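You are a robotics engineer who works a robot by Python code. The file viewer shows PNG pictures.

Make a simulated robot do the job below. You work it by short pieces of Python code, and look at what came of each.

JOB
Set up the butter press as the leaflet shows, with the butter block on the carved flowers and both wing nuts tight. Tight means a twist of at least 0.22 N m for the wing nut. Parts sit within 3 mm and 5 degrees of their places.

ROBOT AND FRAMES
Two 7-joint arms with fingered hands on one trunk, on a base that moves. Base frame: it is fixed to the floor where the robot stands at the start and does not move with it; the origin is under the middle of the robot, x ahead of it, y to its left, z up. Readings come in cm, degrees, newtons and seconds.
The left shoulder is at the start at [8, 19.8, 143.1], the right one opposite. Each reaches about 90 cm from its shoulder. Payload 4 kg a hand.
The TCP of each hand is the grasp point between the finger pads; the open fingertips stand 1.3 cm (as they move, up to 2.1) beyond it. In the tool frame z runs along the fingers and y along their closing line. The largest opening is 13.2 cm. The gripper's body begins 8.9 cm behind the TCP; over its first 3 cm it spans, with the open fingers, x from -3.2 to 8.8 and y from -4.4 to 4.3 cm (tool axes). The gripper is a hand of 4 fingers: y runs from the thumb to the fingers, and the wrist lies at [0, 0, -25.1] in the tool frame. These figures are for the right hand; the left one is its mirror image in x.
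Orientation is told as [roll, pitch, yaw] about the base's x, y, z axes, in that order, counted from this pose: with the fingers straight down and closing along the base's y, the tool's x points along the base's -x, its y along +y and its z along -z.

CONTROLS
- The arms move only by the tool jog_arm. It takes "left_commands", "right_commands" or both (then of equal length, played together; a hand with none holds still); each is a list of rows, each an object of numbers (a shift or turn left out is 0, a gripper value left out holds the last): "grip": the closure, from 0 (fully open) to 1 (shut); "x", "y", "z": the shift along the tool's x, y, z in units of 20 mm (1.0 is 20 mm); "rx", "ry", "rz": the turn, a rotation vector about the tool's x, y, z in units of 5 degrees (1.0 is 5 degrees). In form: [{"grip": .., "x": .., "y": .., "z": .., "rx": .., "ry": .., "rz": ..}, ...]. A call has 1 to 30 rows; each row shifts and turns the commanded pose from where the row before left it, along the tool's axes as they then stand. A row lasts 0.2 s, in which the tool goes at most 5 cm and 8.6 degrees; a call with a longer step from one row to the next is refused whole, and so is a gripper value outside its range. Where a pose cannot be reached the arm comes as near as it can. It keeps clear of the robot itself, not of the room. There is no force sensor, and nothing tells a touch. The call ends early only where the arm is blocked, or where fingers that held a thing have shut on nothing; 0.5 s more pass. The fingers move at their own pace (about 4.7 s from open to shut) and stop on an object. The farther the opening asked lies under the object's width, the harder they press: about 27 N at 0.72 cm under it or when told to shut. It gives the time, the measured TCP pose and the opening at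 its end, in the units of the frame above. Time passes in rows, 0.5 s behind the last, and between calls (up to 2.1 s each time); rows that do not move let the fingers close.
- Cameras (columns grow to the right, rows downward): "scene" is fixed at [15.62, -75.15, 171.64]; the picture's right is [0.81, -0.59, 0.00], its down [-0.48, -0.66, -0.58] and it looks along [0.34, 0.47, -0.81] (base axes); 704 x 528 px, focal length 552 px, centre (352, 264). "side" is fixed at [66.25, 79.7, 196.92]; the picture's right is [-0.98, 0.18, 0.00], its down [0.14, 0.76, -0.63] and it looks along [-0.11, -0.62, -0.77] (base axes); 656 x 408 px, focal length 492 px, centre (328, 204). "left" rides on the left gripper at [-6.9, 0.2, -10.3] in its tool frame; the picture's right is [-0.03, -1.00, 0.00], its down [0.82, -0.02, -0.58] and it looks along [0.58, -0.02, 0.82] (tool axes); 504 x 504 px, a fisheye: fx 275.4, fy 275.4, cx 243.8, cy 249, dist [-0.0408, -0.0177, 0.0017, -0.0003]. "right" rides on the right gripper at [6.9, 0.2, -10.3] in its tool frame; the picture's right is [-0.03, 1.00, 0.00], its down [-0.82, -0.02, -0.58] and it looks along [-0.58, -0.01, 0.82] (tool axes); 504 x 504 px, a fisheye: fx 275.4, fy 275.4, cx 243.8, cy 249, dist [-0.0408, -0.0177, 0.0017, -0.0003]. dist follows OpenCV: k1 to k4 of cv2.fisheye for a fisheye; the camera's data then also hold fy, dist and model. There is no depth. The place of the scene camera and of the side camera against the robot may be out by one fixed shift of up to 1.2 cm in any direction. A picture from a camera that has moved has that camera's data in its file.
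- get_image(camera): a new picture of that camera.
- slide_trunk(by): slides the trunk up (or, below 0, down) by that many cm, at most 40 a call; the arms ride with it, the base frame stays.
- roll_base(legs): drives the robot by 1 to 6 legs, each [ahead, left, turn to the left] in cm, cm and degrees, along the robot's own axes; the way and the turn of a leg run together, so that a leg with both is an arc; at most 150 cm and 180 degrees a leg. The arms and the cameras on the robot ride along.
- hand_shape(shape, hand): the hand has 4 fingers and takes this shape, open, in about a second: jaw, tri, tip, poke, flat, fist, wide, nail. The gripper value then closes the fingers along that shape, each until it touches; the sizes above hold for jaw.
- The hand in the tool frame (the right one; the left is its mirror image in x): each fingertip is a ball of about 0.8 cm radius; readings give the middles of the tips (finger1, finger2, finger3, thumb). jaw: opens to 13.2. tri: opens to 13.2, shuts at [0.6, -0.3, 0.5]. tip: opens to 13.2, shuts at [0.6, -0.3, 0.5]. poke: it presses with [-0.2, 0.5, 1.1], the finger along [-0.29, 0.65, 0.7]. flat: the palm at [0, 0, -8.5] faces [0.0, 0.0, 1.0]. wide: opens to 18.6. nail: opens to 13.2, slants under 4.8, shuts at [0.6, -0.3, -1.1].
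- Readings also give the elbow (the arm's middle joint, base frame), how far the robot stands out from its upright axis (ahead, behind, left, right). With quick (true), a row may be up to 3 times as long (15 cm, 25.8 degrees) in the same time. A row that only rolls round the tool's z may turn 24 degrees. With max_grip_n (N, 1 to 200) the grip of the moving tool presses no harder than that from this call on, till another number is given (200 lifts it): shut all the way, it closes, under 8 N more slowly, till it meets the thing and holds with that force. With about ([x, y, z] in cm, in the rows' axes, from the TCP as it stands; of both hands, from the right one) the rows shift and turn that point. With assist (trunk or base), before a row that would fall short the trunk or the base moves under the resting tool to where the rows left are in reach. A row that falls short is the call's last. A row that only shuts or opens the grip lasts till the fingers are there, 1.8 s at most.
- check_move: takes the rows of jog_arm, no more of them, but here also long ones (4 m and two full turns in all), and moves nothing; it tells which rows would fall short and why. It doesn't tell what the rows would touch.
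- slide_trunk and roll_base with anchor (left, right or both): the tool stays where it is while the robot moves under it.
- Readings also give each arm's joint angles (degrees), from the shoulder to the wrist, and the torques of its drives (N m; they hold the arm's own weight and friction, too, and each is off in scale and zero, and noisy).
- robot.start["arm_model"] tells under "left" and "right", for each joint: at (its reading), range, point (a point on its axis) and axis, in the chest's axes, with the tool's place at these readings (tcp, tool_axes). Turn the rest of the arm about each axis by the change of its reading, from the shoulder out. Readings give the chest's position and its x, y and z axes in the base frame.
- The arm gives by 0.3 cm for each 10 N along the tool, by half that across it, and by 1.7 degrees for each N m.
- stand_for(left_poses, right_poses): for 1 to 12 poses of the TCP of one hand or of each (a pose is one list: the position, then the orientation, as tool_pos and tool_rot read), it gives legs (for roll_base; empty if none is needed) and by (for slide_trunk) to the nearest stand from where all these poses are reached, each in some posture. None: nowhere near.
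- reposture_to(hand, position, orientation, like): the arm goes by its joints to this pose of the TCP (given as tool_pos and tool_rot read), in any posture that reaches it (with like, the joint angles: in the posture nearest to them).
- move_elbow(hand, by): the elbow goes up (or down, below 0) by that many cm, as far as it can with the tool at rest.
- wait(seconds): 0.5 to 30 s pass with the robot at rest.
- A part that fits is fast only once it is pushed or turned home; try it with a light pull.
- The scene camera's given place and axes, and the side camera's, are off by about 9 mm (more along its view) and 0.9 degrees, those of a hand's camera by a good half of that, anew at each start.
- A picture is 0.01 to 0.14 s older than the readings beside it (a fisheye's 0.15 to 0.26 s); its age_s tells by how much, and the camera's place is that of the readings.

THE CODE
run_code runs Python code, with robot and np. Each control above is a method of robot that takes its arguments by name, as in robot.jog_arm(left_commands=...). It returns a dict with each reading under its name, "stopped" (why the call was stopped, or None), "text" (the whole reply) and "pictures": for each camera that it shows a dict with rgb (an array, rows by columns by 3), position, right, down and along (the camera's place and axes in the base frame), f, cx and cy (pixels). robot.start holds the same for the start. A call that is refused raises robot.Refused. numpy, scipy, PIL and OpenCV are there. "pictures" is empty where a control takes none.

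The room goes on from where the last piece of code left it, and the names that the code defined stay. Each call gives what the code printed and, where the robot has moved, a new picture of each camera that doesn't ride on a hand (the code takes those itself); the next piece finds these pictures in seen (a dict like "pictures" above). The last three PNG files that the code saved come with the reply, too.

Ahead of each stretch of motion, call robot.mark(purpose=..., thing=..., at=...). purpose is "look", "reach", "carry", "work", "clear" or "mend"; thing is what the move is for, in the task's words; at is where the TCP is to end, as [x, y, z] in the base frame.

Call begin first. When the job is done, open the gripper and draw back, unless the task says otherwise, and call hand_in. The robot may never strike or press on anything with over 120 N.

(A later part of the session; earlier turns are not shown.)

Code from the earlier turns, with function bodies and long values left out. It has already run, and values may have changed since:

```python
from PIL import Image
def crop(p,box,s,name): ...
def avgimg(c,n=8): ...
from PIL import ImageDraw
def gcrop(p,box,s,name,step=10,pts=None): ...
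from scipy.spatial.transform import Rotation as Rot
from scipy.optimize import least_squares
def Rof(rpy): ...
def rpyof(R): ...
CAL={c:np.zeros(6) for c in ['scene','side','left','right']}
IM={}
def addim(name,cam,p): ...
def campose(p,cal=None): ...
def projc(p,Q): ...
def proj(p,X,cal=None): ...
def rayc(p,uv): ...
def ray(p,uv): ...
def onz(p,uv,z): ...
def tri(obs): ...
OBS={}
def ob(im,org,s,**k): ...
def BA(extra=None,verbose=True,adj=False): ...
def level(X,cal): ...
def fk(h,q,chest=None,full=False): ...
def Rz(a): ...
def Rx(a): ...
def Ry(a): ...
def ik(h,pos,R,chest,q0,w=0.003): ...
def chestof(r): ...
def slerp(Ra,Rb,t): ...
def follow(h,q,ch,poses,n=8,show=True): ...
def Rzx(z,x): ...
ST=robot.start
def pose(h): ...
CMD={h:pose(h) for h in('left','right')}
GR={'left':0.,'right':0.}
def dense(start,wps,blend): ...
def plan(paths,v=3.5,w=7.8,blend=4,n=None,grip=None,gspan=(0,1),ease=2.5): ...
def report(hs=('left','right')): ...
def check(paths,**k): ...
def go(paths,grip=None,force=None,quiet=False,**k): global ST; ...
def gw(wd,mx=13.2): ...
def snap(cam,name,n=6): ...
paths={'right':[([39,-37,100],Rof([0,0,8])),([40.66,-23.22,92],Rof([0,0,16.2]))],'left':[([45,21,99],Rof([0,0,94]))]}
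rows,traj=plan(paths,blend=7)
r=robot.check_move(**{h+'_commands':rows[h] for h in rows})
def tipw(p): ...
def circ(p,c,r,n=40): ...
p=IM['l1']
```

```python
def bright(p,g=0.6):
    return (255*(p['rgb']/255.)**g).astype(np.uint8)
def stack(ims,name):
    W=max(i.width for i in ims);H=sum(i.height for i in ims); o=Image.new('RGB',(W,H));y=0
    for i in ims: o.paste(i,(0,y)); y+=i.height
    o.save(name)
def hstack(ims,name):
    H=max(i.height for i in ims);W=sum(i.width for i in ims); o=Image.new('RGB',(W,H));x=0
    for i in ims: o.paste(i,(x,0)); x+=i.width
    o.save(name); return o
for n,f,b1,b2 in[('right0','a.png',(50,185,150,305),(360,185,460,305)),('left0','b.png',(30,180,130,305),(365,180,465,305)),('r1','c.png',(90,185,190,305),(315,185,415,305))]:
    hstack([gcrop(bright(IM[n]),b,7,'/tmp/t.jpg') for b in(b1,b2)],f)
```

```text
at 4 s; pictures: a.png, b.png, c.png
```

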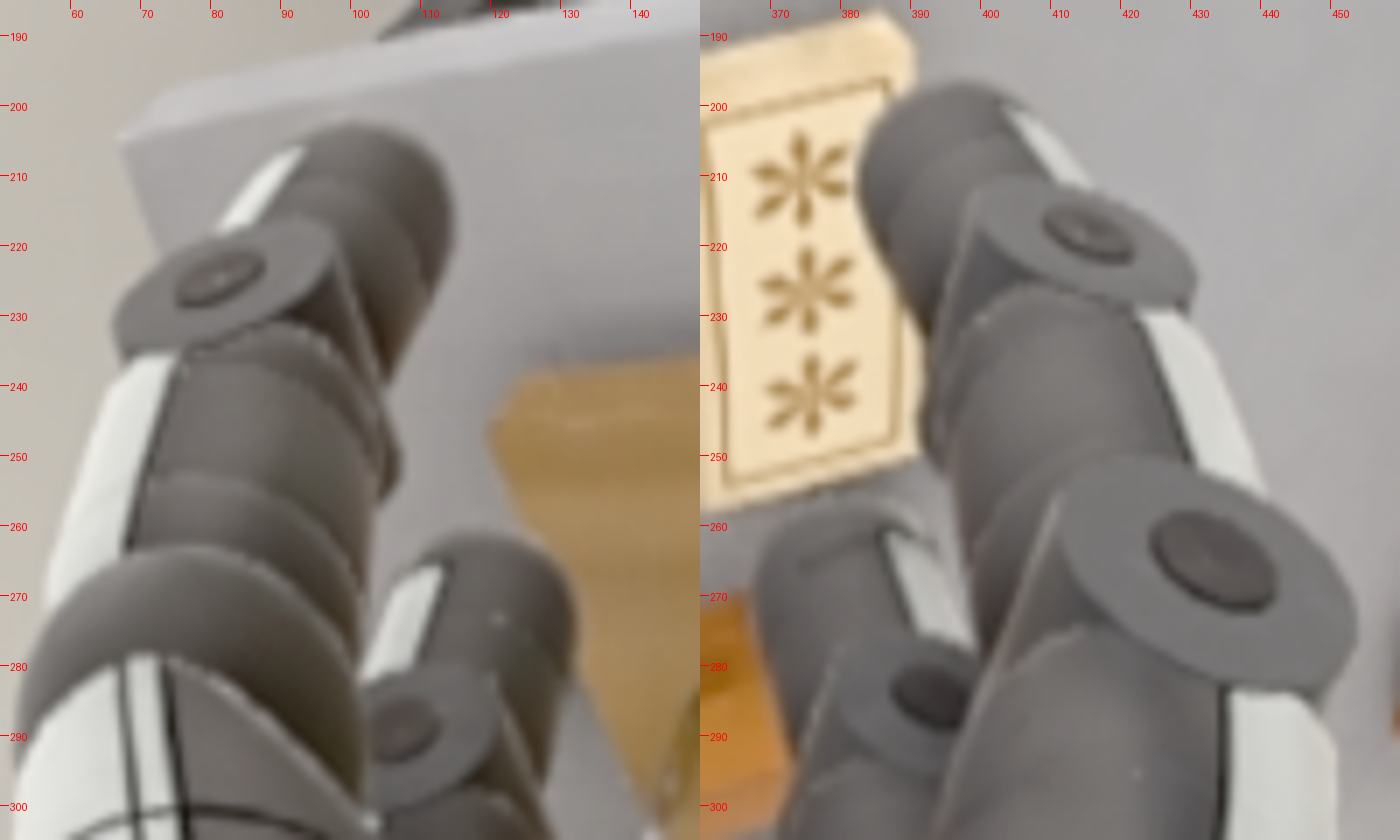

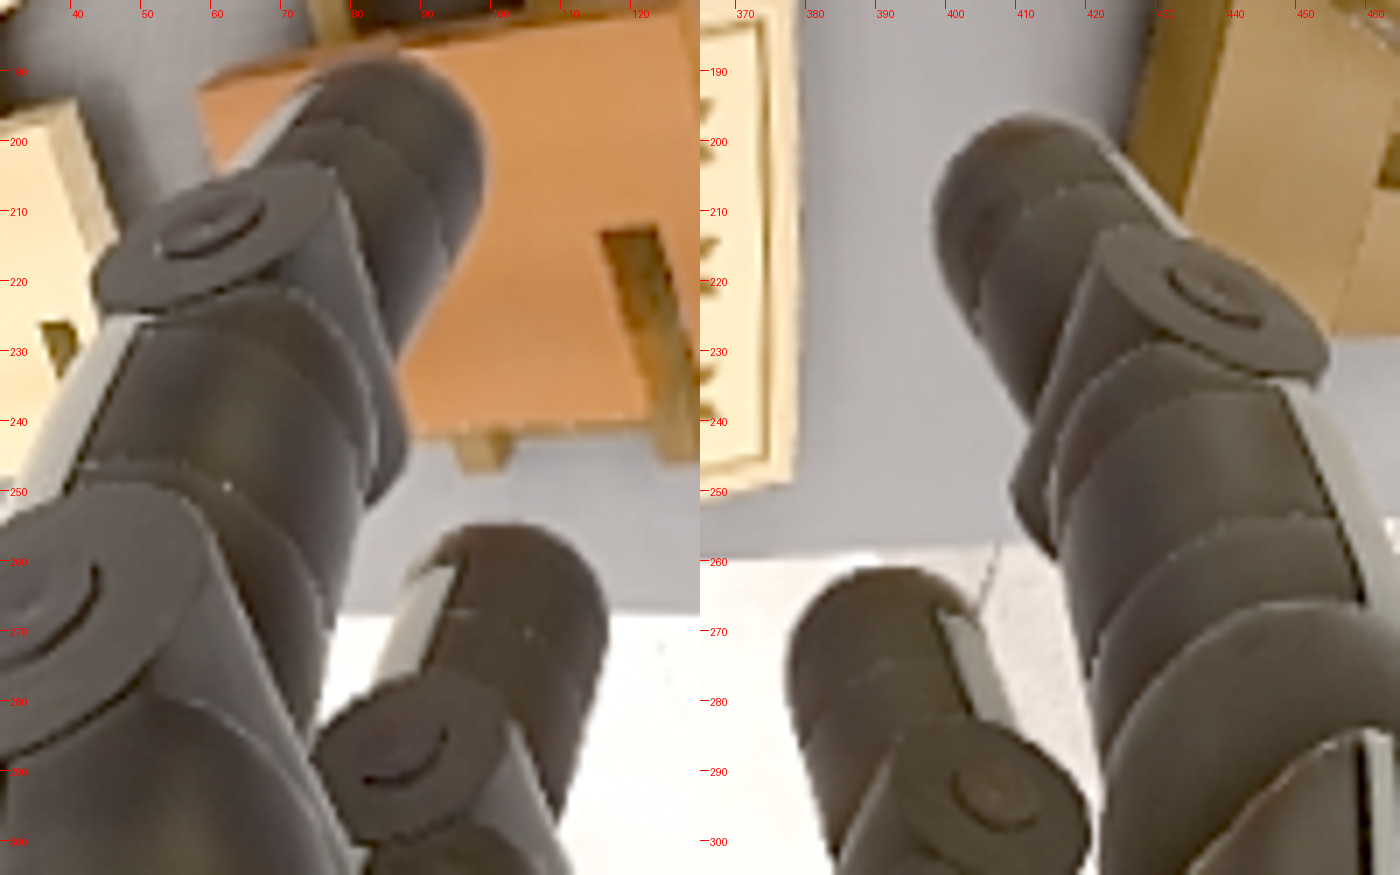

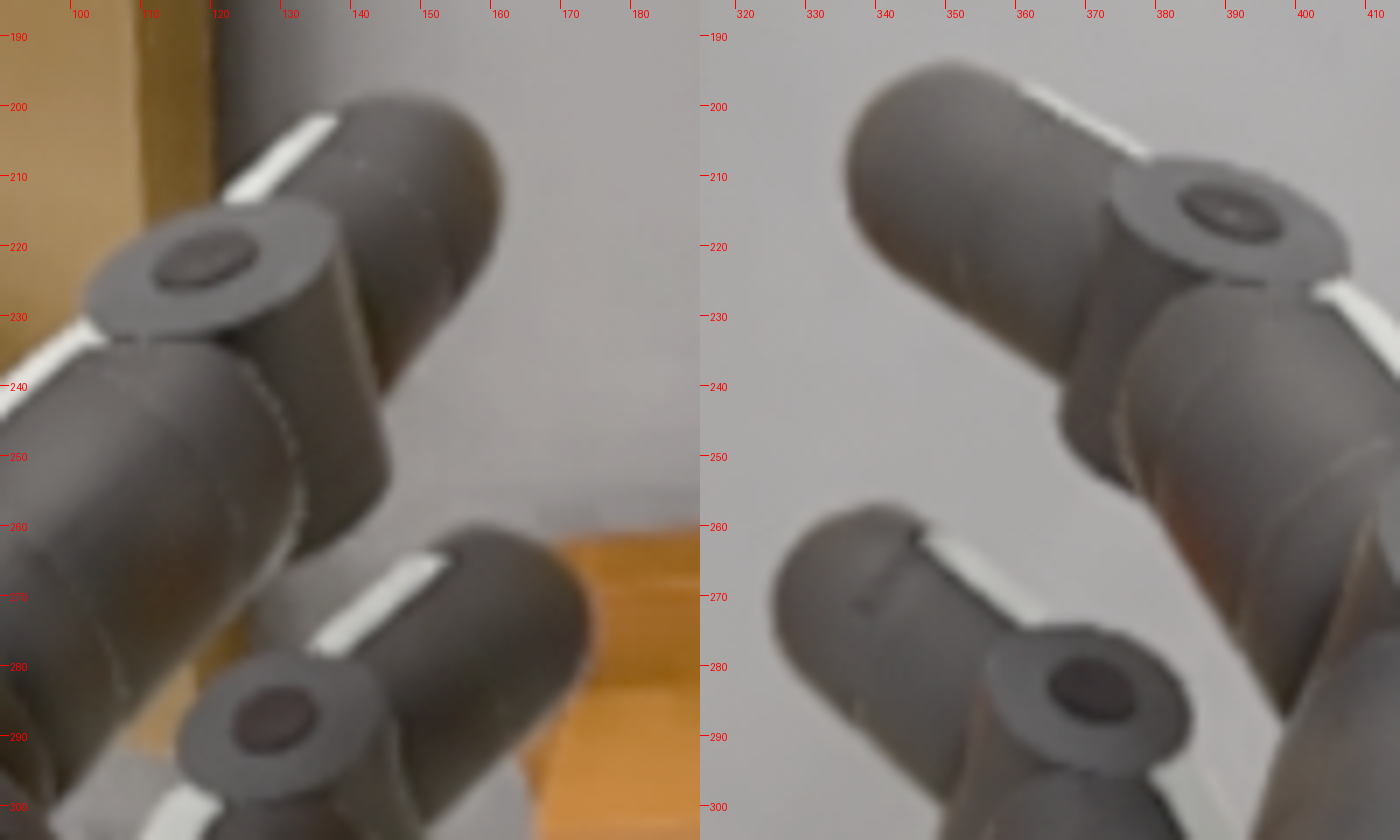

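```python
MOUNT={}
for c,ns in dict(left=['left0','l1'],right=['right0','r1']).items():
    ts=[];Rs=[]
    for n in ns:
        p=IM[n]; tp,tR=p['tool']; R=np.array([p['right'],p['down'],p['along']]).T
        ts.append(tR.T@(p['position']-tp)); Rs.append(tR.T@R)
    MOUNT[c]=(np.mean(ts,0),Rot.from_matrix(np.array(Rs)).mean().as_matrix()); print(c,ts)
def projt(c,Xt,cal=None):
    a=(CAL if cal is None else cal)[c]; t,R=MOUNT[c]; t=t+R@a[:3]; R=R@Rot.from_rotvec(np.radians(a[3:])).as_matrix()
    return projc(IM[c+'0'],(np.atleast_2d(Xt)-t)@R)
def campt(c,cal=None):
    a=(CAL if cal is None else cal)[c]; t,R=MOUNT[c]; return t+R@a[:3],R@Rot.from_rotvec(np.radians(a[3:])).as_matrix()
ANG=np.linspace(0,2*np.pi,120,endpoint=False)
def circt(c,cen,r,cal=None):
    t,R=campt(c,cal); d=cen-t; L=np.linalg.norm(d); d=d/L; a=np.cross(d,[.3,.5,.1]);a/=np.linalg.norm(a);b=np.cross(d,a)
    return projt(c,cen-d*r*r/L+r*np.sqrt(1-(r/L)**2)*(np.outer(np.cos(ANG),a)+np.outer(np.sin(ANG),b)),cal)
FO=[] # cam,group,w,near,ysign,top,inner,disk,leftside
def fo(c,g,w,ys,o,near,top,inner,disk,ls): FO.append((c,g,w,near,ys,top/7+o[1],inner/7+o[0],np.array(disk)/7+o,ls))
fo('right',0,13.19,-1,(50,185),1,122,455,(219,277),1);fo('right',0,13.19,-1,(50,185),-1,532,579,(403,728),1)
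fo('right',0,13.19,1,(360,185),1,80,157,(389,231),0);fo('right',0,13.19,1,(360,185),-1,504,55,(232,697),0)
fo('left',0,13.19,1,(30,180),1,53,486,(209,224),1);fo('left',0,13.19,1,(30,180),-1,523,610,(405,746),1)
fo('left',0,13.19,-1,(365,180),1,113,233,(517,291),0);fo('left',0,13.19,-1,(365,180),-1,566,85,(298,793),0)
fo('right',1,7.94,-1,(90,185),1,92,503,(205,259),1);fo('right',1,7.94,-1,(90,185),-1,523,594,(275,718),1)
fo('right',1,7.94,1,(315,185),1,62,146,(532,212),0);fo('right',1,7.94,1,(315,185),-1,503,71,(393,690),0)
EP=np.array([0.2,0.75,0.8,0.9,7.2,-1.5,5.3,-1.5])
def fingres(cal,e):
    r=[]
    for c,g,w,near,ys,top,inner,disk,ls in FO:
        sx=1 if c=='right' else -1
        uv=circt(c,np.array([sx*near*1.8,ys*(w/2+e[2]),e[0]]),e[1],cal)
        r+=[(uv[:,1].min()-top)/1.0,((uv[:,0].max() if ls else uv[:,0].min())-inner)/1.0]
        r+=list((projt(c,[sx*(near*1.8+e[3]),ys*e[4+2*g],e[5+2*g]],cal)[0]-disk)/0.5)
    r+=[(e[1]-.78)/.05,(e[2]-.8)/.05]
    return np.array(r)
def BA(extra=None,verbose=True,adj=True):
    global EP
    names=[n for n in OBS if len(OBS[n])>1]
    X0=np.array([tri(list(OBS[n].items())) for n in names])
    cams=list(CAL); idx={n:i for i,n in enumerate(names)}
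    per={}
    for n in names:
        for im,uv in OBS[n].items(): per.setdefault(im,[]).append((idx[n],uv))
    per={im:(np.array([a for a,b in L]),np.array([b for a,b in L])) for im,L in per.items()}
    hims=[im for im in per if IM[im]['cam'] in('left','right')] if adj else []
    nX=len(names)*3; ne=len(EP)
    def f(v):
        cal={c:v[6*i:6*i+6] for i,c in enumerate(cams)}; X=v[24:24+nX].reshape(-1,3); r=[]
        for j,im in enumerate(hims):
            a=v[24+nX+6*j:24+nX+6*j+6]; IM[im]['adj']=a; r.append(a/np.array([.04]*3+[.1]*3)/IM[im].get('loose',1))
        for im,(ii,uv) in per.items(): r.append(((proj(IM[im],X[ii],cal)-uv)/0.4).ravel())
        for c in cams: r.append(cal[c]/(np.array([.8,.8,1.0,.55,.55,.55]) if c in('scene','side') else np.array([.3,.3,.5,.3,.3,.3])))
        if extra: r.append(extra({n:X[i] for n,i in idx.items()},cal))
        r.append(fingres(cal,v[-ne:]))
        return np.concatenate(r)
    s=least_squares(f,np.r_[np.concatenate([CAL[c] for c in cams]),X0.ravel(),np.zeros(6*len(hims)),EP],loss='soft_l1',f_scale=2,max_nfev=25)
    f(s.x); EP=s.x[-ne:]
    for i,c in enumerate(cams): CAL[c]=s.x[6*i:6*i+6]
    X={n:s.x[24:24+nX].reshape(-1,3)[i] for n,i in idx.items()}
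    sd=np.sqrt(np.diag(np.linalg.pinv(s.jac.T@s.jac)))
    for i,c in enumerate(cams): print(c,CAL[c],'+-',sd[6*i:6*i+6])
    print('EP',EP,'res',fingres(CAL,EP).round(1))
    for im in hims: print(im,IM[im]['adj'])
    if verbose:
        for n in sorted(names):
            if verbose is True or n[:2] in verbose: print(n,X[n],{im:round(float(np.linalg.norm(proj(IM[im],X[n])[0]-uv)),1) for im,uv in OBS[n].items()})
    return X
X=BA(level,verbose=['pl','fl','bN','bF','le','ro','pi'])
```

```text
left [array([ -6.92,   0.15, -10.3 ]), array([ -6.94,   0.37, -10.34])]
right [array([  6.82,   0.08, -10.17]), array([  6.86,   0.22, -10.36])]
scene [ 0.32 -0.71 -0.8   0.58  0.48  0.51] +- [0.21 0.29 0.3  0.13 0.11 0.09]
side [ 0.05  0.42  0.88 -0.35  0.18  0.23] +- [0.36 0.37 0.33 0.14 0.14 0.12]
left [-0.09  0.01  0.91 -0.29 -0.49 -0.06] +- [0.03 0.17 0.24 0.11 0.11 0.06]
right [-0.21 -0.02 -0.79  0.08 -0.16 -0.14] +- [0.03 0.17 0.24 0.13 0.12 0.06]
EP [-0.16  0.79  0.77  0.9   6.87 -2.36  5.64 -2.2 ] res [ -0.   -0.3   2.    0.4  -0.7  -0.7  -0.9   1.    0.2   0.8   0.5   0.7  -1.7   0.3   0.7  -1.    0.6   0.1   1.2  -0.3  -0.5  -0.1  -0.9   0.7   0.9   1.
  -0.7  -0.2  -0.3   0.8   0.4  -0.5  -0.1   1.2 -23.4  -2.1   0.3   0.8   1.4   0.9   0.2  -0.6  -0.4   0.4  -0.3  -0.3  -0.5  -0.2   0.1  -0.6]
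right0 [ 0.01 -0.01 -0.02 -0.01  0.05 -0.02]
left0 [-0.03 -0.    0.01  0.03 -0.06  0.06]
r1 [-0.06  0.01  0.05  0.   -0.13  0.05]
l1 [-0.03  0.02 -0.02 -0.06 -0.06 -0.03]
bFL [ 56.21 -33.46  83.4 ] {'scene0': 0.4, 'right0': 0.1, 'left0': 0.1, 'side0': 0.2}
bFLb [ 56.16 -33.33  81.32] {'left0': 0.1, 'side0': 0.2}
bFR [ 58.06 -61.36  83.4 ] {'scene0': 0.3, 'right0': 0.3, 'side0': 0.4}
bNL [ 40.25 -34.55  83.4 ] {'scene0': 0.7, 'right0': 0.3, 'r1': 0.1}
bNLb [ 40.22 -34.52  81.27] {'r1': 0.1, 'right0': 0.1}
bNR [ 42.15 -62.21  83.41] {'scene0': 0.6, 'right0': 0.6}
flF [ 42.83 -22.51  82.27] {'right0': 0.1, 'left0': 0.1, 'r1': 0.2, 'l1': 0.3}
flM [ 40.14 -23.27  82.26] {'right0': 0.1, 'left0': 0.1, 'side0': 0.1, 'r1': 0.2, 'l1': 0.5}
flN [ 37.45 -24.04  82.26] {'right0': 0.2, 'left0': 0.1, 'side0': 0.1, 'r1': 0.0, 'l1': 0.2}
leafL [59.92 -3.01 81.03] {'left0': 0.0, 'scene0': 0.2, 'side0': 1.0, 'r1': 0.2, 'l1': 0.6}
leafR [ 63.01 -44.97  81.17] {'scene0': 0.6, 'right0': 1.2, 'side0': 0.3, 'l1': 0.7}
leafTL [ 75.12  -1.89 107.  ] {'scene0': 0.3, 'side0': 0.3}
leafTR [ 78.13 -43.71 107.15] {'scene0': 0.1, 'side0': 0.1}
pinL [ 48.92 -44.45  83.81] {'scene0': 0.3, 'right0': 0.5, 'left0': 0.2, 'r1': 0.3}
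pinR [ 49.45 -51.44  83.78] {'scene0': 0.4, 'right0': 0.3, 'side0': 0.3}
plFL [ 44.51 -19.02  82.29] {'left0': 0.3, 'r1': 0.3}
plFR [ 46.1  -24.6   82.27] {'scene0': 0.1, 'right0': 0.7, 'left0': 0.1, 'side0': 0.8, 'r1': 0.4}
plNL [ 34.19 -21.94  82.28] {'left0': 0.1, 'side0': 0.7, 'r1': 0.1}
plNR [ 35.79 -27.55  82.28] {'right0': 0.7, 'left0': 0.3, 'side0': 0.2, 'r1': 0.1}
rodLb [ 48.44 -37.01  83.51] {'scene0': 0.4, 'right0': 0.2, 'left0': 0.2, 'r1': 0.1}
rodLt [ 48.47 -37.    97.03] {'scene0': 0.9, 'right0': 0.4, 'r1': 0.1}
rodRb [ 49.95 -58.95  83.38] {'scene0': 0.3, 'right0': 0.3, 'side0': 0.1}
rodRt [ 49.91 -58.86  97.21] {'scene0': 0.0, 'side0': 0.0}
at 4 s; pictures: none, as the robot has not moved
```

```python
snap('scene','s1');snap('side','d1')
def tipov(imn,tipim,s=14,half=25):
    p=IM[imn]; T=tipw(IM[tipim]); c=proj(p,T).mean(0).astype(int)
    return gcrop(bright(p,.8),(c[0]-half,c[1]-half,c[0]+half,c[1]+half),s,'/tmp/t.jpg',pts=np.vstack([circ(p,t,.8,12) for t in T]))
hstack([tipov('l1','r1'),tipov('s1','r1')],'a.png')
hstack([tipov('scene0','right0'),tipov('scene0','left0')],'b.png')
hstack([tipov('side0','right0'),tipov('side0','left0')],'c.png')
```

```text
at 4 s; pictures: a.png, b.png, c.png
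```

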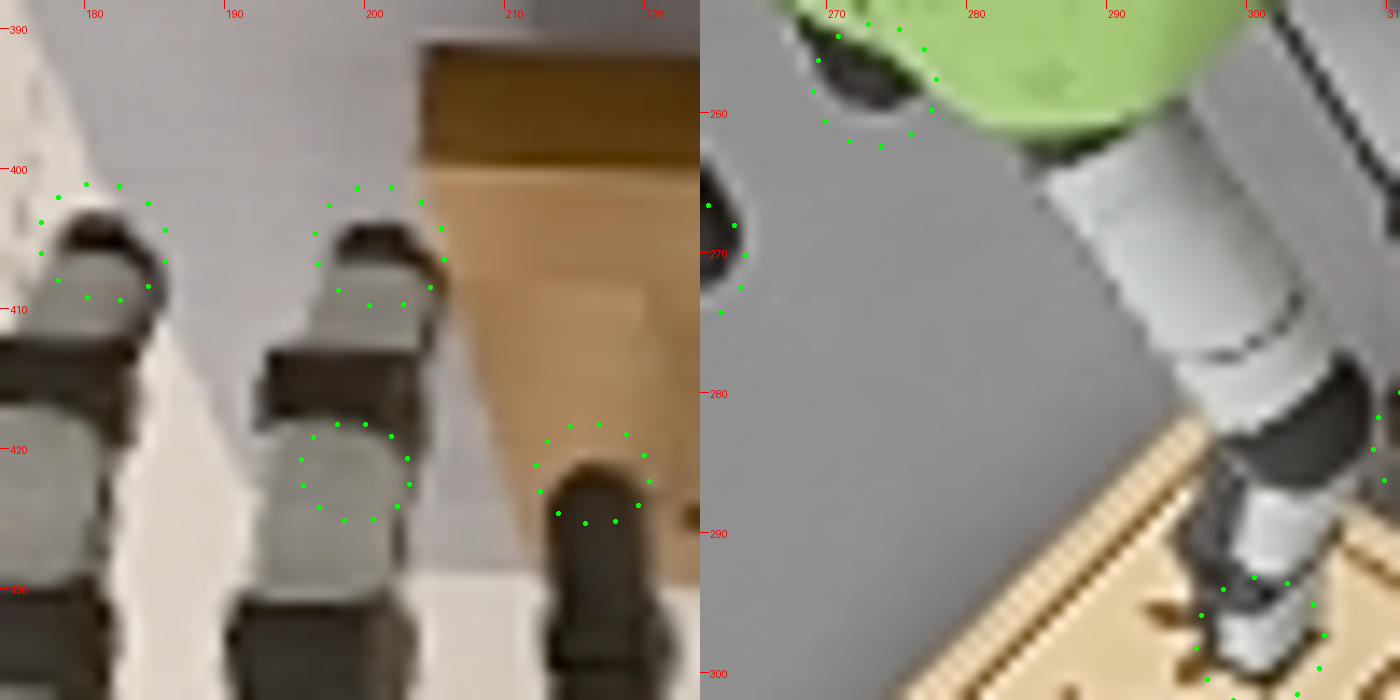

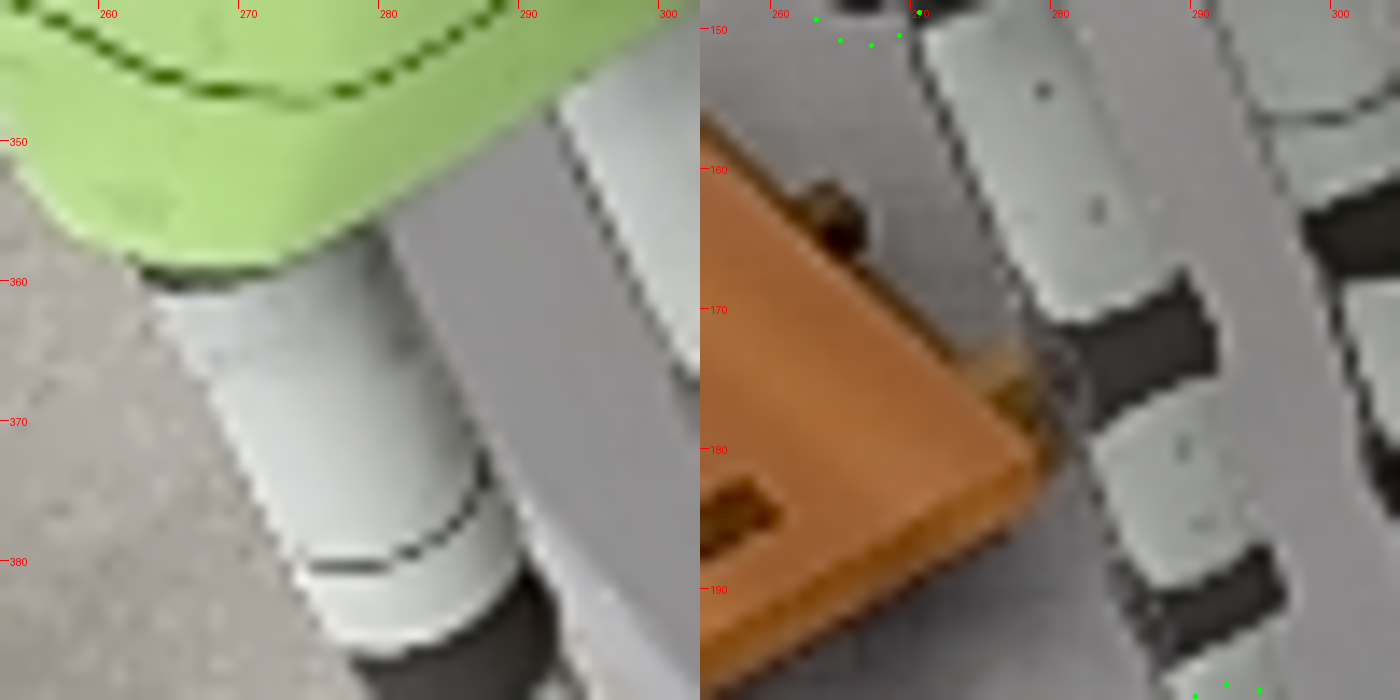

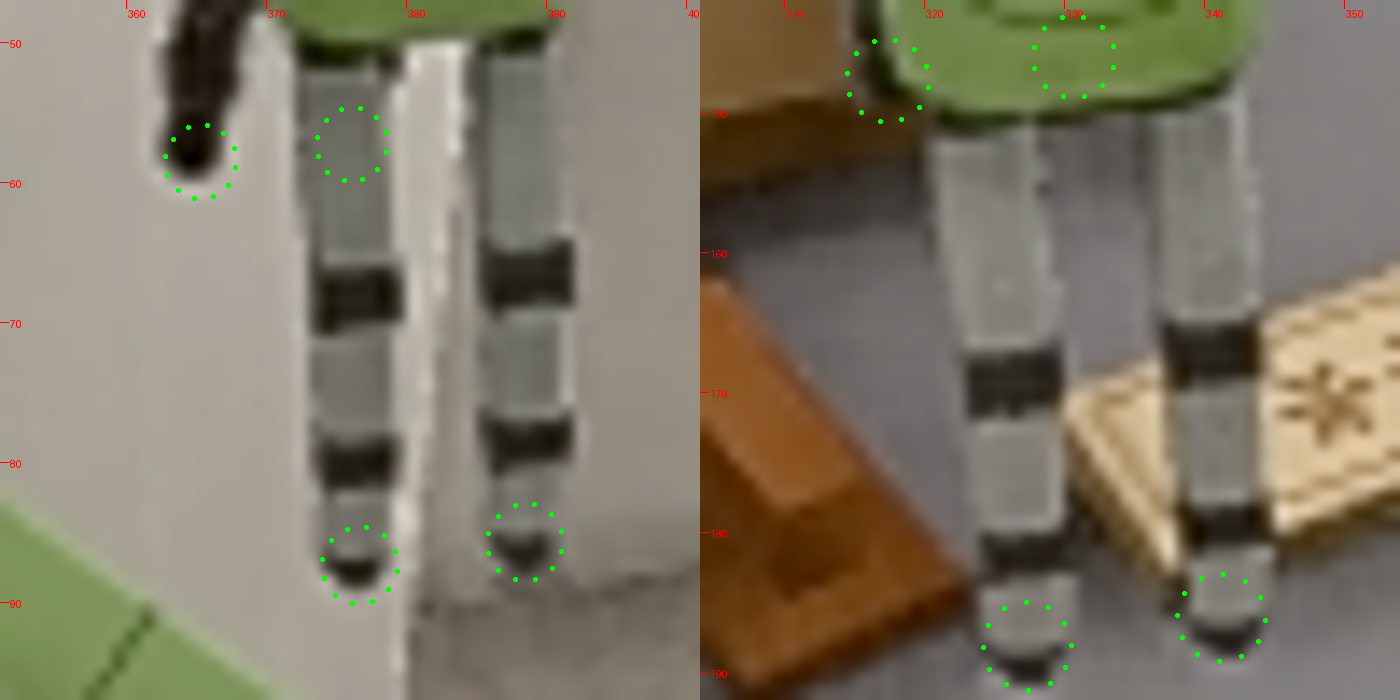

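```python
def boxsegs(c,R,dims,which='tbv'):
    h=np.array(dims)/2; S=[]
    cs=[(-1,-1),(1,-1),(1,1),(-1,1)]
    for i in range(4):
        a,b=cs[i],cs[(i+1)%4]
        if 't' in which: S.append(([*a,1],[*b,1]))
        if 'b' in which: S.append(([*a,-1],[*b,-1]))
        if 'v' in which: S.append(([*a,-1],[*a,1]))
    return (np.array(S)*h)@R.T+np.array(c)
def overlay(p,segs,name,box=None,s=None,pad=12,g=1.0,W=1000,col=(0,255,0)):
    L=[proj(p,np.linspace(a,b,14)) for a,b in segs]
    if box is None:
        A=np.vstack(L); H_,W_=p['rgb'].shape[:2]
        box=(max(0,int(A[:,0].min())-pad),max(0,int(A[:,1].min())-pad),min(W_,int(A[:,0].max())+pad),min(H_,int(A[:,1].max())+pad))
    if s is None: s=max(1,int(W/max(box[2]-box[0],box[3]-box[1])))
    im=gcrop(bright(p,g),box,s,'/tmp/t.jpg'); d=ImageDraw.Draw(im)
    for l in L: d.line([tuple((u-np.array(box[:2]))*s) for u in l],fill=col,width=1)
    if name: im.save(name)
    print('box',box,'s',s); return im
def zabove(p,uv,xy):
    t,d=ray(p,uv); k=(np.array(xy[:2])-t[:2])@d[:2]/(d[:2]@d[:2]); return t+k*d
plc=np.mean([X[n] for n in('plFL','plFR','plNL','plNR')],0); plyaw=np.degrees(np.arctan2(*(X['flF']-X['flN'])[[1,0]])); print(plc,plyaw)
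print(zabove(IM['r1'],OBS['foNLb']['r1'],X['foNL']),X['foNL'])
bc=np.mean([X[n] for n in X if n[0]=='g'],0); byaw=np.degrees(np.arctan2(*(X['rodLb']-X['rodRb'])[[1,0]]))-90; print(bc,byaw)
sg=np.vstack([boxsegs(plc-[0,0,.6],Rz(plyaw),(10.75,5.8,1.2)),boxsegs(bc-[0,0,1.15],Rz(byaw),(16,28,2.3))])
overlay(IM['l1'],sg,'a.png',W=1300); overlay(IM['s1'],sg[:12],'b.png');overlay(IM['right0'],sg,'c.png',W=1500)
```

```text
[ 40.15 -23.28  82.28] 15.844031181271447
[ 48.87 -19.9   80.77] [ 48.85 -19.85  82.06]
[ 49.16 -48.01  83.41] 3.9314664659084713
box (160, 349, 283, 442) s 10
box (247, 268, 331, 348) s 11
box (106, 176, 403, 329) s 5
at 4 s; pictures: a.png, b.png, c.png
```

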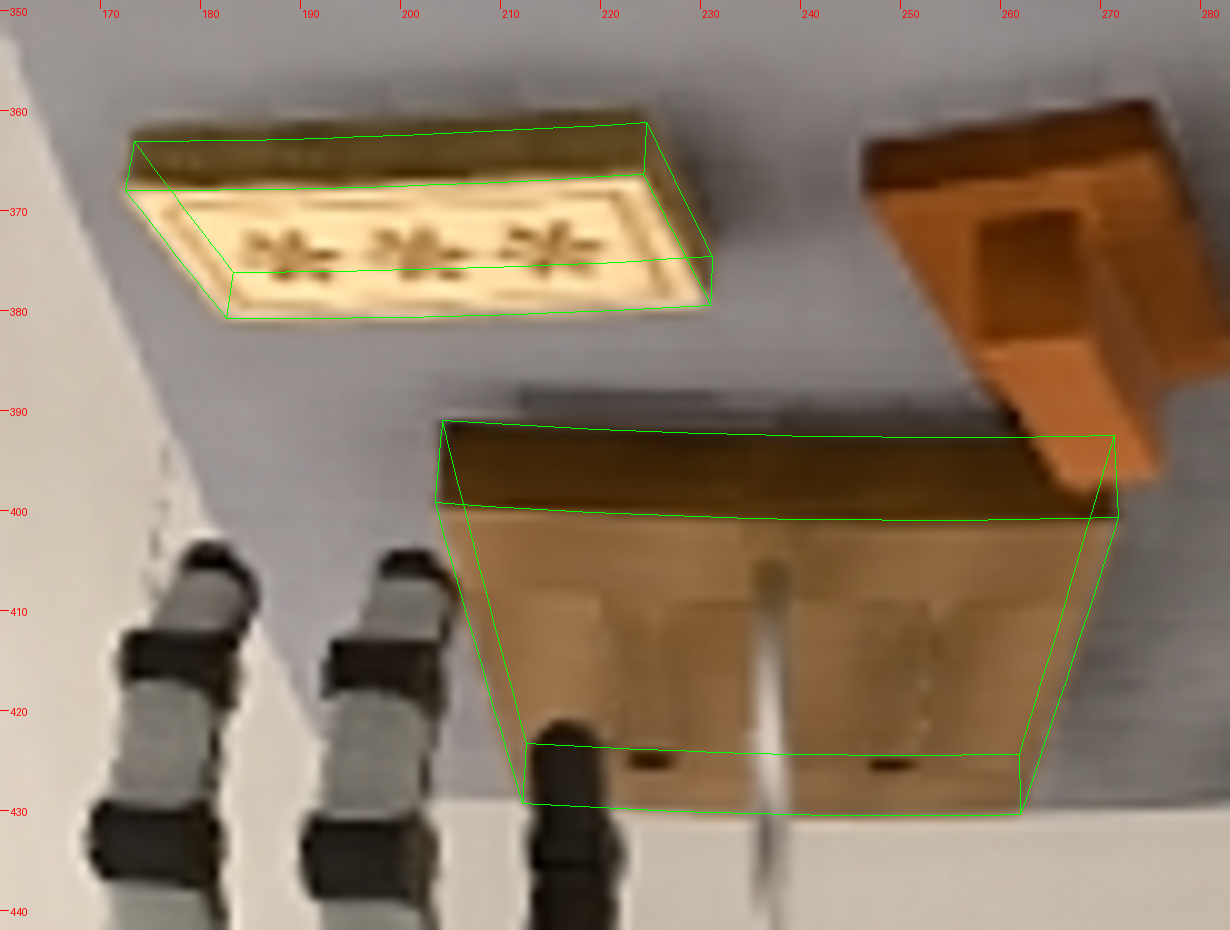

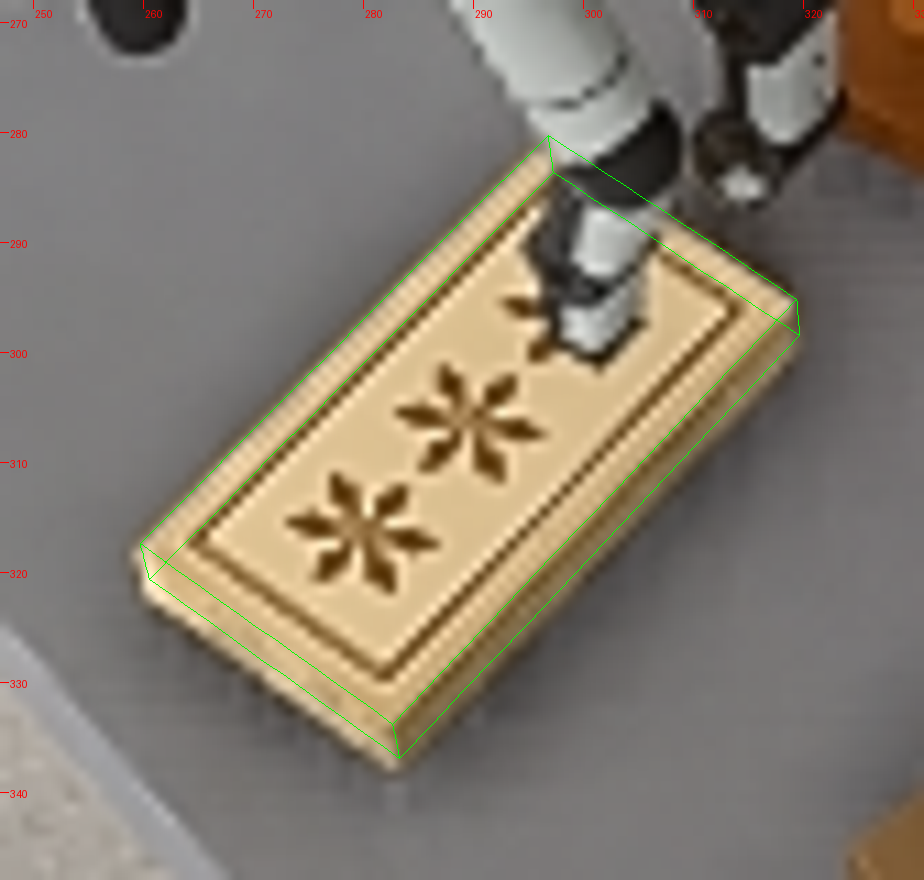

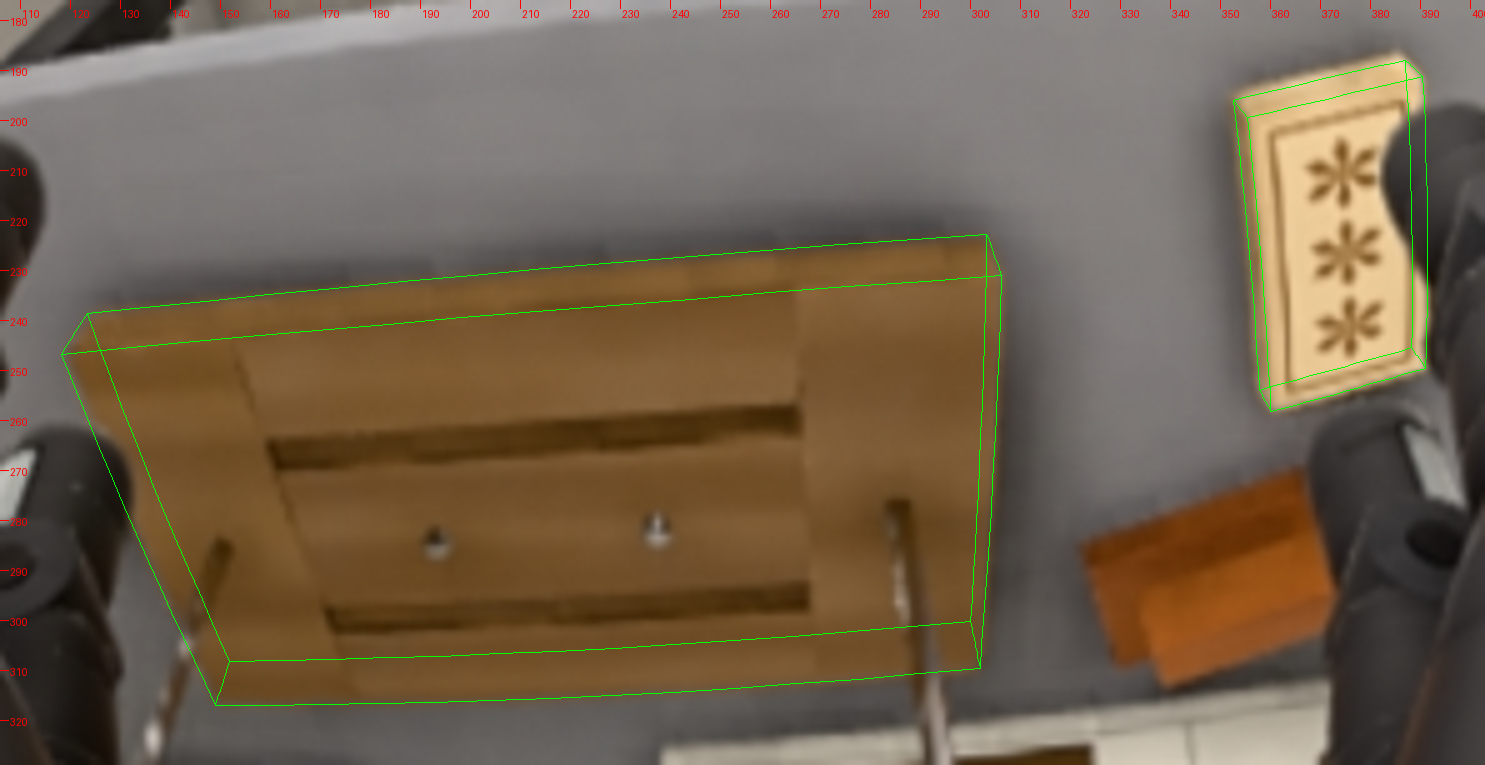

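```python
g=plc+Rz(plyaw)@[0.7,0,0]; g[2]=81.75
robot.mark(purpose='reach',thing='carved flower plate',at=list(g))
go({'right':[(g+[0.1,-0.03,4],Rof([0,0,plyaw])),(g+[0.1,-0.03,0],Rof([0,0,plyaw]))]},v=2.0,blend=2)
print(ST['right_fingertips'])
p=snap('right','r2'); overlay(p,boxsegs(plc-[0,0,.75],Rz(plyaw),(10.8,5.8,1.5)),'a.png',box=(0,0,504,504),s=2.5)
```

```text
8 rows
right pos [ 40.86 -23.01  81.67] rot [0.0, 0.2, 15.7] err [-0.06  0.11 -0.08] [-0.05  0.19 -0.14] w 7.88
   q [5.8, -16.4, 29.8, 74.6, 146.0, 106.8, 34.6] tq [0.68, 5.25, 10.01, 5.74, 0.13, 0.0, 0.2] elb [10.62, -19.7, 111.35]
t 6.2 chest [0.22, 0.07, 143.12] stopped None
[[1.81, 4.84, 0.48], [-1.83, 4.8, 0.52], [-1.84, -4.71, 0.48], [1.77, -4.84, 0.5]]
box (0, 0, 504, 504) s 2.5
at 6 s; pictures: scene, side, a.png
```

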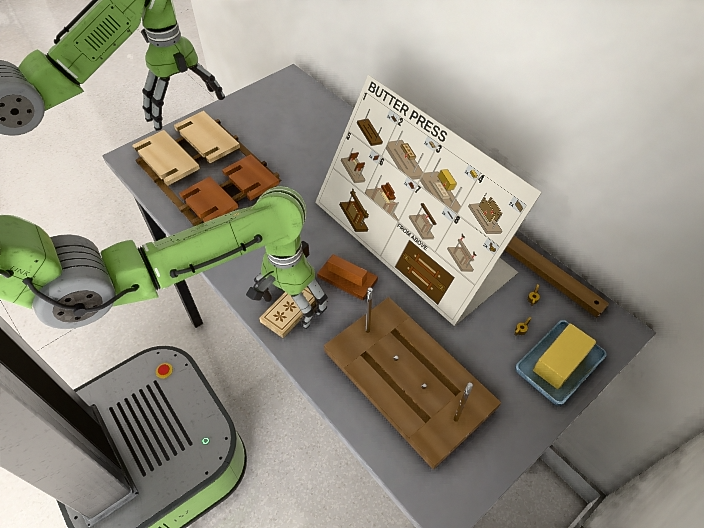

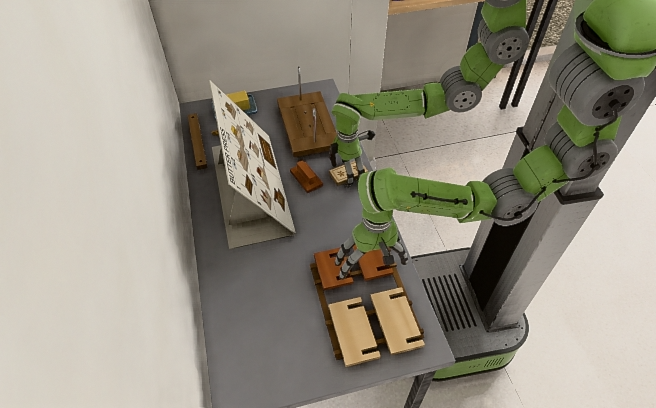

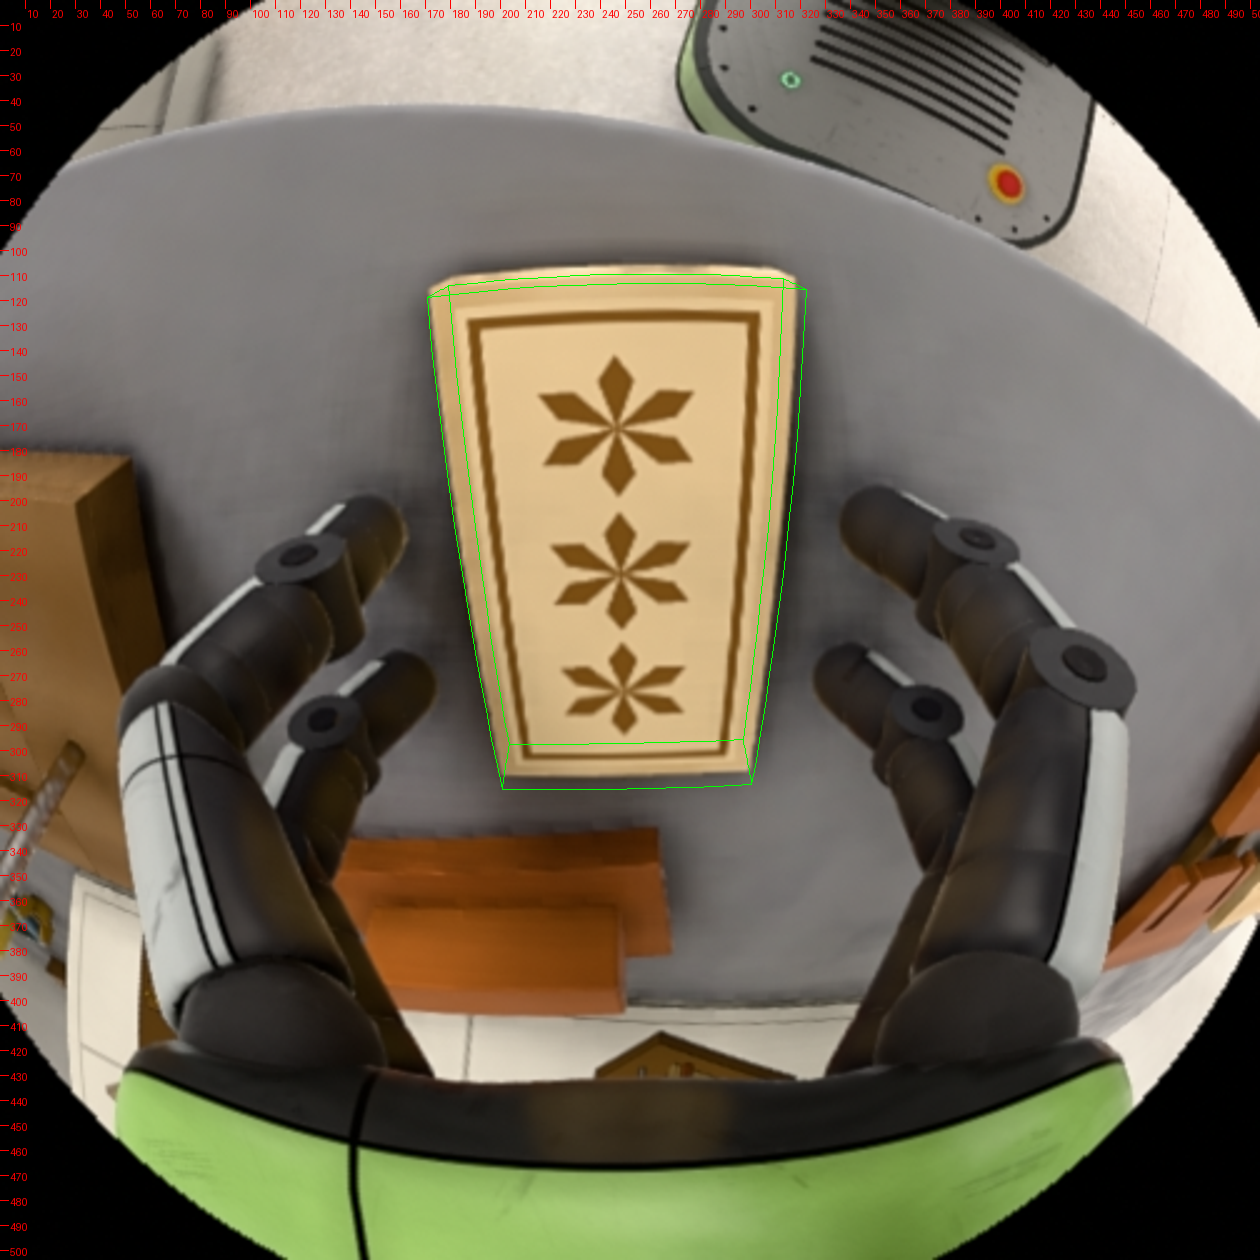

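```python
ob('r2',(0,0),2.5,flN=(617,428),flM=(621,574),flF=(623.5,691),plFR=(503,776),plFL=(749,770),bNL=(76,503),bNLb=(132,457),foNL=(661,869),foFL=(672,954),foNLb=(658,827),fhFL=(626,1012))
X=BA(level,verbose=['pl','fl','bN','bF','le','ro','pi','fo','fh'])
```

```text
scene [ 0.4  -0.65 -1.03  0.55  0.47  0.54] +- [0.21 0.29 0.3  0.13 0.11 0.09]
side [ 0.05  0.36  0.64 -0.4   0.17  0.24] +- [0.36 0.37 0.32 0.14 0.14 0.12]
left [-0.09 -0.    0.93 -0.23 -0.5  -0.06] +- [0.03 0.17 0.24 0.1  0.1  0.06]
right [-0.18 -0.04 -0.79  0.15 -0.27 -0.14] +- [0.03 0.17 0.24 0.12 0.11 0.06]
EP [-0.11  0.79  0.78  0.91  6.88 -2.33  5.65 -2.17] res [  0.1  -0.    2.3   0.4  -0.7  -0.6  -0.7   0.8   0.2   0.7   0.3   0.6  -1.7   0.3   0.7  -1.    0.7   0.1   1.   -0.3  -0.5  -0.1  -1.1   0.8   1.    0.9
  -0.6  -0.1  -0.2   0.8   0.6  -0.3   0.    1.3 -23.4  -2.    0.2   0.8   1.4   0.8   0.3  -0.6  -0.5   0.5  -0.3  -0.2  -0.4  -0.2   0.2  -0.3]
right0 [-0.   -0.02 -0.01  0.02  0.02 -0.04]
left0 [-0.03 -0.02  0.04  0.04 -0.06  0.05]
r1 [-0.09 -0.03  0.12  0.03 -0.07  0.05]
r2 [ 0.01  0.15 -0.08 -0.07 -0.06  0.02]
l1 [-0.02 -0.   -0.02 -0.02 -0.05 -0.03]
bFL [ 56.24 -33.54  83.24] {'scene0': 0.4, 'right0': 0.1, 'left0': 0.2, 'side0': 0.2}
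bFLb [ 56.2  -33.38  81.19] {'left0': 0.1, 'side0': 0.2}
bFR [ 58.1  -61.52  83.24] {'scene0': 0.3, 'right0': 0.3, 'side0': 0.4}
bNL [ 40.27 -34.6   83.23] {'scene0': 0.8, 'right0': 0.2, 'r1': 0.3, 'r2': 0.3}
bNLb [ 40.25 -34.59  80.98] {'r1': 0.5, 'right0': 0.4, 'r2': 0.3}
bNR [ 42.15 -62.37  83.25] {'scene0': 0.6, 'right0': 0.6}
fhFL [ 53.09 -19.77  84.79] {'left0': 0.3, 'side0': 0.7, 'r1': 0.2, 'r2': 0.3}
fhFR [ 55.97 -27.15  84.93] {'scene0': 0.5, 'right0': 0.3, 'left0': 0.5, 'side0': 1.2, 'r1': 0.5}
fhNL [ 51.07 -20.51  84.9 ] {'scene0': 1.0, 'left0': 0.7, 'side0': 0.4, 'r1': 1.2}
fhNR [ 54.02 -27.93  84.85] {'scene0': 1.0, 'left0': 0.2, 'side0': 0.6, 'r1': 0.2}
flF [ 42.83 -22.56  82.09] {'right0': 0.2, 'left0': 0.1, 'r1': 0.1, 'l1': 0.4, 'r2': 0.1}
flM [ 40.13 -23.32  82.08] {'right0': 0.1, 'left0': 0.1, 'side0': 0.1, 'r1': 0.2, 'l1': 0.5, 'r2': 0.2}
flN [ 37.42 -24.09  82.08] {'right0': 0.1, 'left0': 0.1, 'side0': 0.1, 'r1': 0.4, 'l1': 0.2, 'r2': 0.2}
foFL [ 54.26 -17.77  81.85] {'left0': 0.3, 'side0': 0.7, 'r1': 0.1, 'r2': 0.1}
foFR [ 58.19 -27.83  81.68] {'scene0': 0.4, 'left0': 0.3, 'side0': 0.1}
foNL [ 48.88 -19.87  82.02] {'scene0': 0.2, 'left0': 0.4, 'side0': 0.5, 'r1': 1.3, 'r2': 0.5}
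foNLb [ 48.92 -19.9   80.53] {'r1': 0.2, 'r2': 0.1}
foNR [ 52.95 -29.83  81.96] {'scene0': 0.7, 'left0': 0.4}
leafL [59.97 -2.99 80.86] {'left0': 0.1, 'scene0': 0.2, 'side0': 1.1, 'r1': 0.0, 'l1': 0.5}
leafR [ 63.06 -45.08  80.98] {'scene0': 0.6, 'right0': 1.2, 'side0': 0.3, 'l1': 0.5}
leafTL [ 75.2   -1.91 106.95] {'scene0': 0.2, 'side0': 0.3}
leafTR [ 78.23 -43.83 107.08] {'scene0': 0.1, 'side0': 0.2}
pinL [ 48.93 -44.55  83.66] {'scene0': 0.3, 'right0': 0.6, 'left0': 0.2, 'r1': 0.3}
pinR [ 49.47 -51.56  83.62] {'scene0': 0.4, 'right0': 0.3, 'side0': 0.3}
plFL [ 44.5  -19.06  82.1 ] {'left0': 0.3, 'r1': 0.7, 'r2': 0.3}
plFR [ 46.1  -24.63  82.1 ] {'scene0': 0.2, 'right0': 0.6, 'left0': 0.2, 'side0': 0.7, 'r1': 0.6, 'r2': 0.2}
plNL [ 34.17 -21.97  82.1 ] {'left0': 0.1, 'side0': 0.8, 'r1': 0.2}
plNR [ 35.77 -27.59  82.1 ] {'right0': 0.7, 'left0': 0.4, 'side0': 0.1, 'r1': 0.1}
rodLb [ 48.46 -37.09  83.36] {'scene0': 0.4, 'right0': 0.1, 'left0': 0.2, 'r1': 0.1}
rodLt [ 48.5  -37.06  96.92] {'scene0': 0.8, 'right0': 0.4, 'r1': 0.1}
rodRb [ 49.97 -59.1   83.22] {'scene0': 0.3, 'right0': 0.3, 'side0': 0.1}
rodRt [ 49.94 -59.    97.08] {'scene0': 0.0, 'side0': 0.0}
at 6 s; pictures: none, as the robot has not moved
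```

```python
def rel(h,d=(0,0,0),rot=None):
    return (CMD[h][0]+np.array(d,float),CMD[h][1] if rot is None else rot@CMD[h][1])
def grip(h,g,force=None,n=1):
    global ST
    kw={h+'_commands':[{'grip':float(g)}]*n}
    if force: kw['max_grip_n']=force
    ST=robot.jog_arm(**kw); GR[h]=g; report([h]); print('   tips',ST[h+'_fingertips'])
def gothen(h,wps,g,force=None,n=1,**k):
    # a path, then the grip, in one call
    global ST
    rows,traj=plan({h:wps},**k); kw={h+'_commands':rows[h]+[{'grip':float(g)}]*n}
    if force: kw['max_grip_n']=force
    ST=robot.jog_arm(**kw); CMD[h]=traj[h][-1]; GR[h]=g; report([h]); print('   tips',ST[h+'_fingertips'])
    if ST['stopped']: print(ST['text']); CMD[h]=pose(h); raise RuntimeError('stopped')
gothen('right',[rel('right',(0,-0.05,-0.42))],1.0,force=15)
p=snap('right','r3'); gcrop(p,(100,60,400,360),4,'a.png')
```

```text
right pos [ 40.85 -23.21  81.44] rot [-0.1, 0.1, 15.7] err [-0.07 -0.04  0.11] [-0.12  0.07 -0.14] w 5.18
   q [5.8, -16.2, 29.4, 74.3, 146.4, 106.0, 35.0] tq [0.36, 4.65, 8.31, 4.47, 0.03, 0.11, 0.16] elb [10.62, -19.7, 111.35]
t 8.2 chest [0.2, 0.08, 143.12] stopped None
   tips [[1.79, 3.43, 0.55], [-1.88, 3.54, 0.47], [-1.77, -3.45, 0.54], [1.81, -3.26, 0.51]]
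at 8 s; pictures: scene, side, a.png
```

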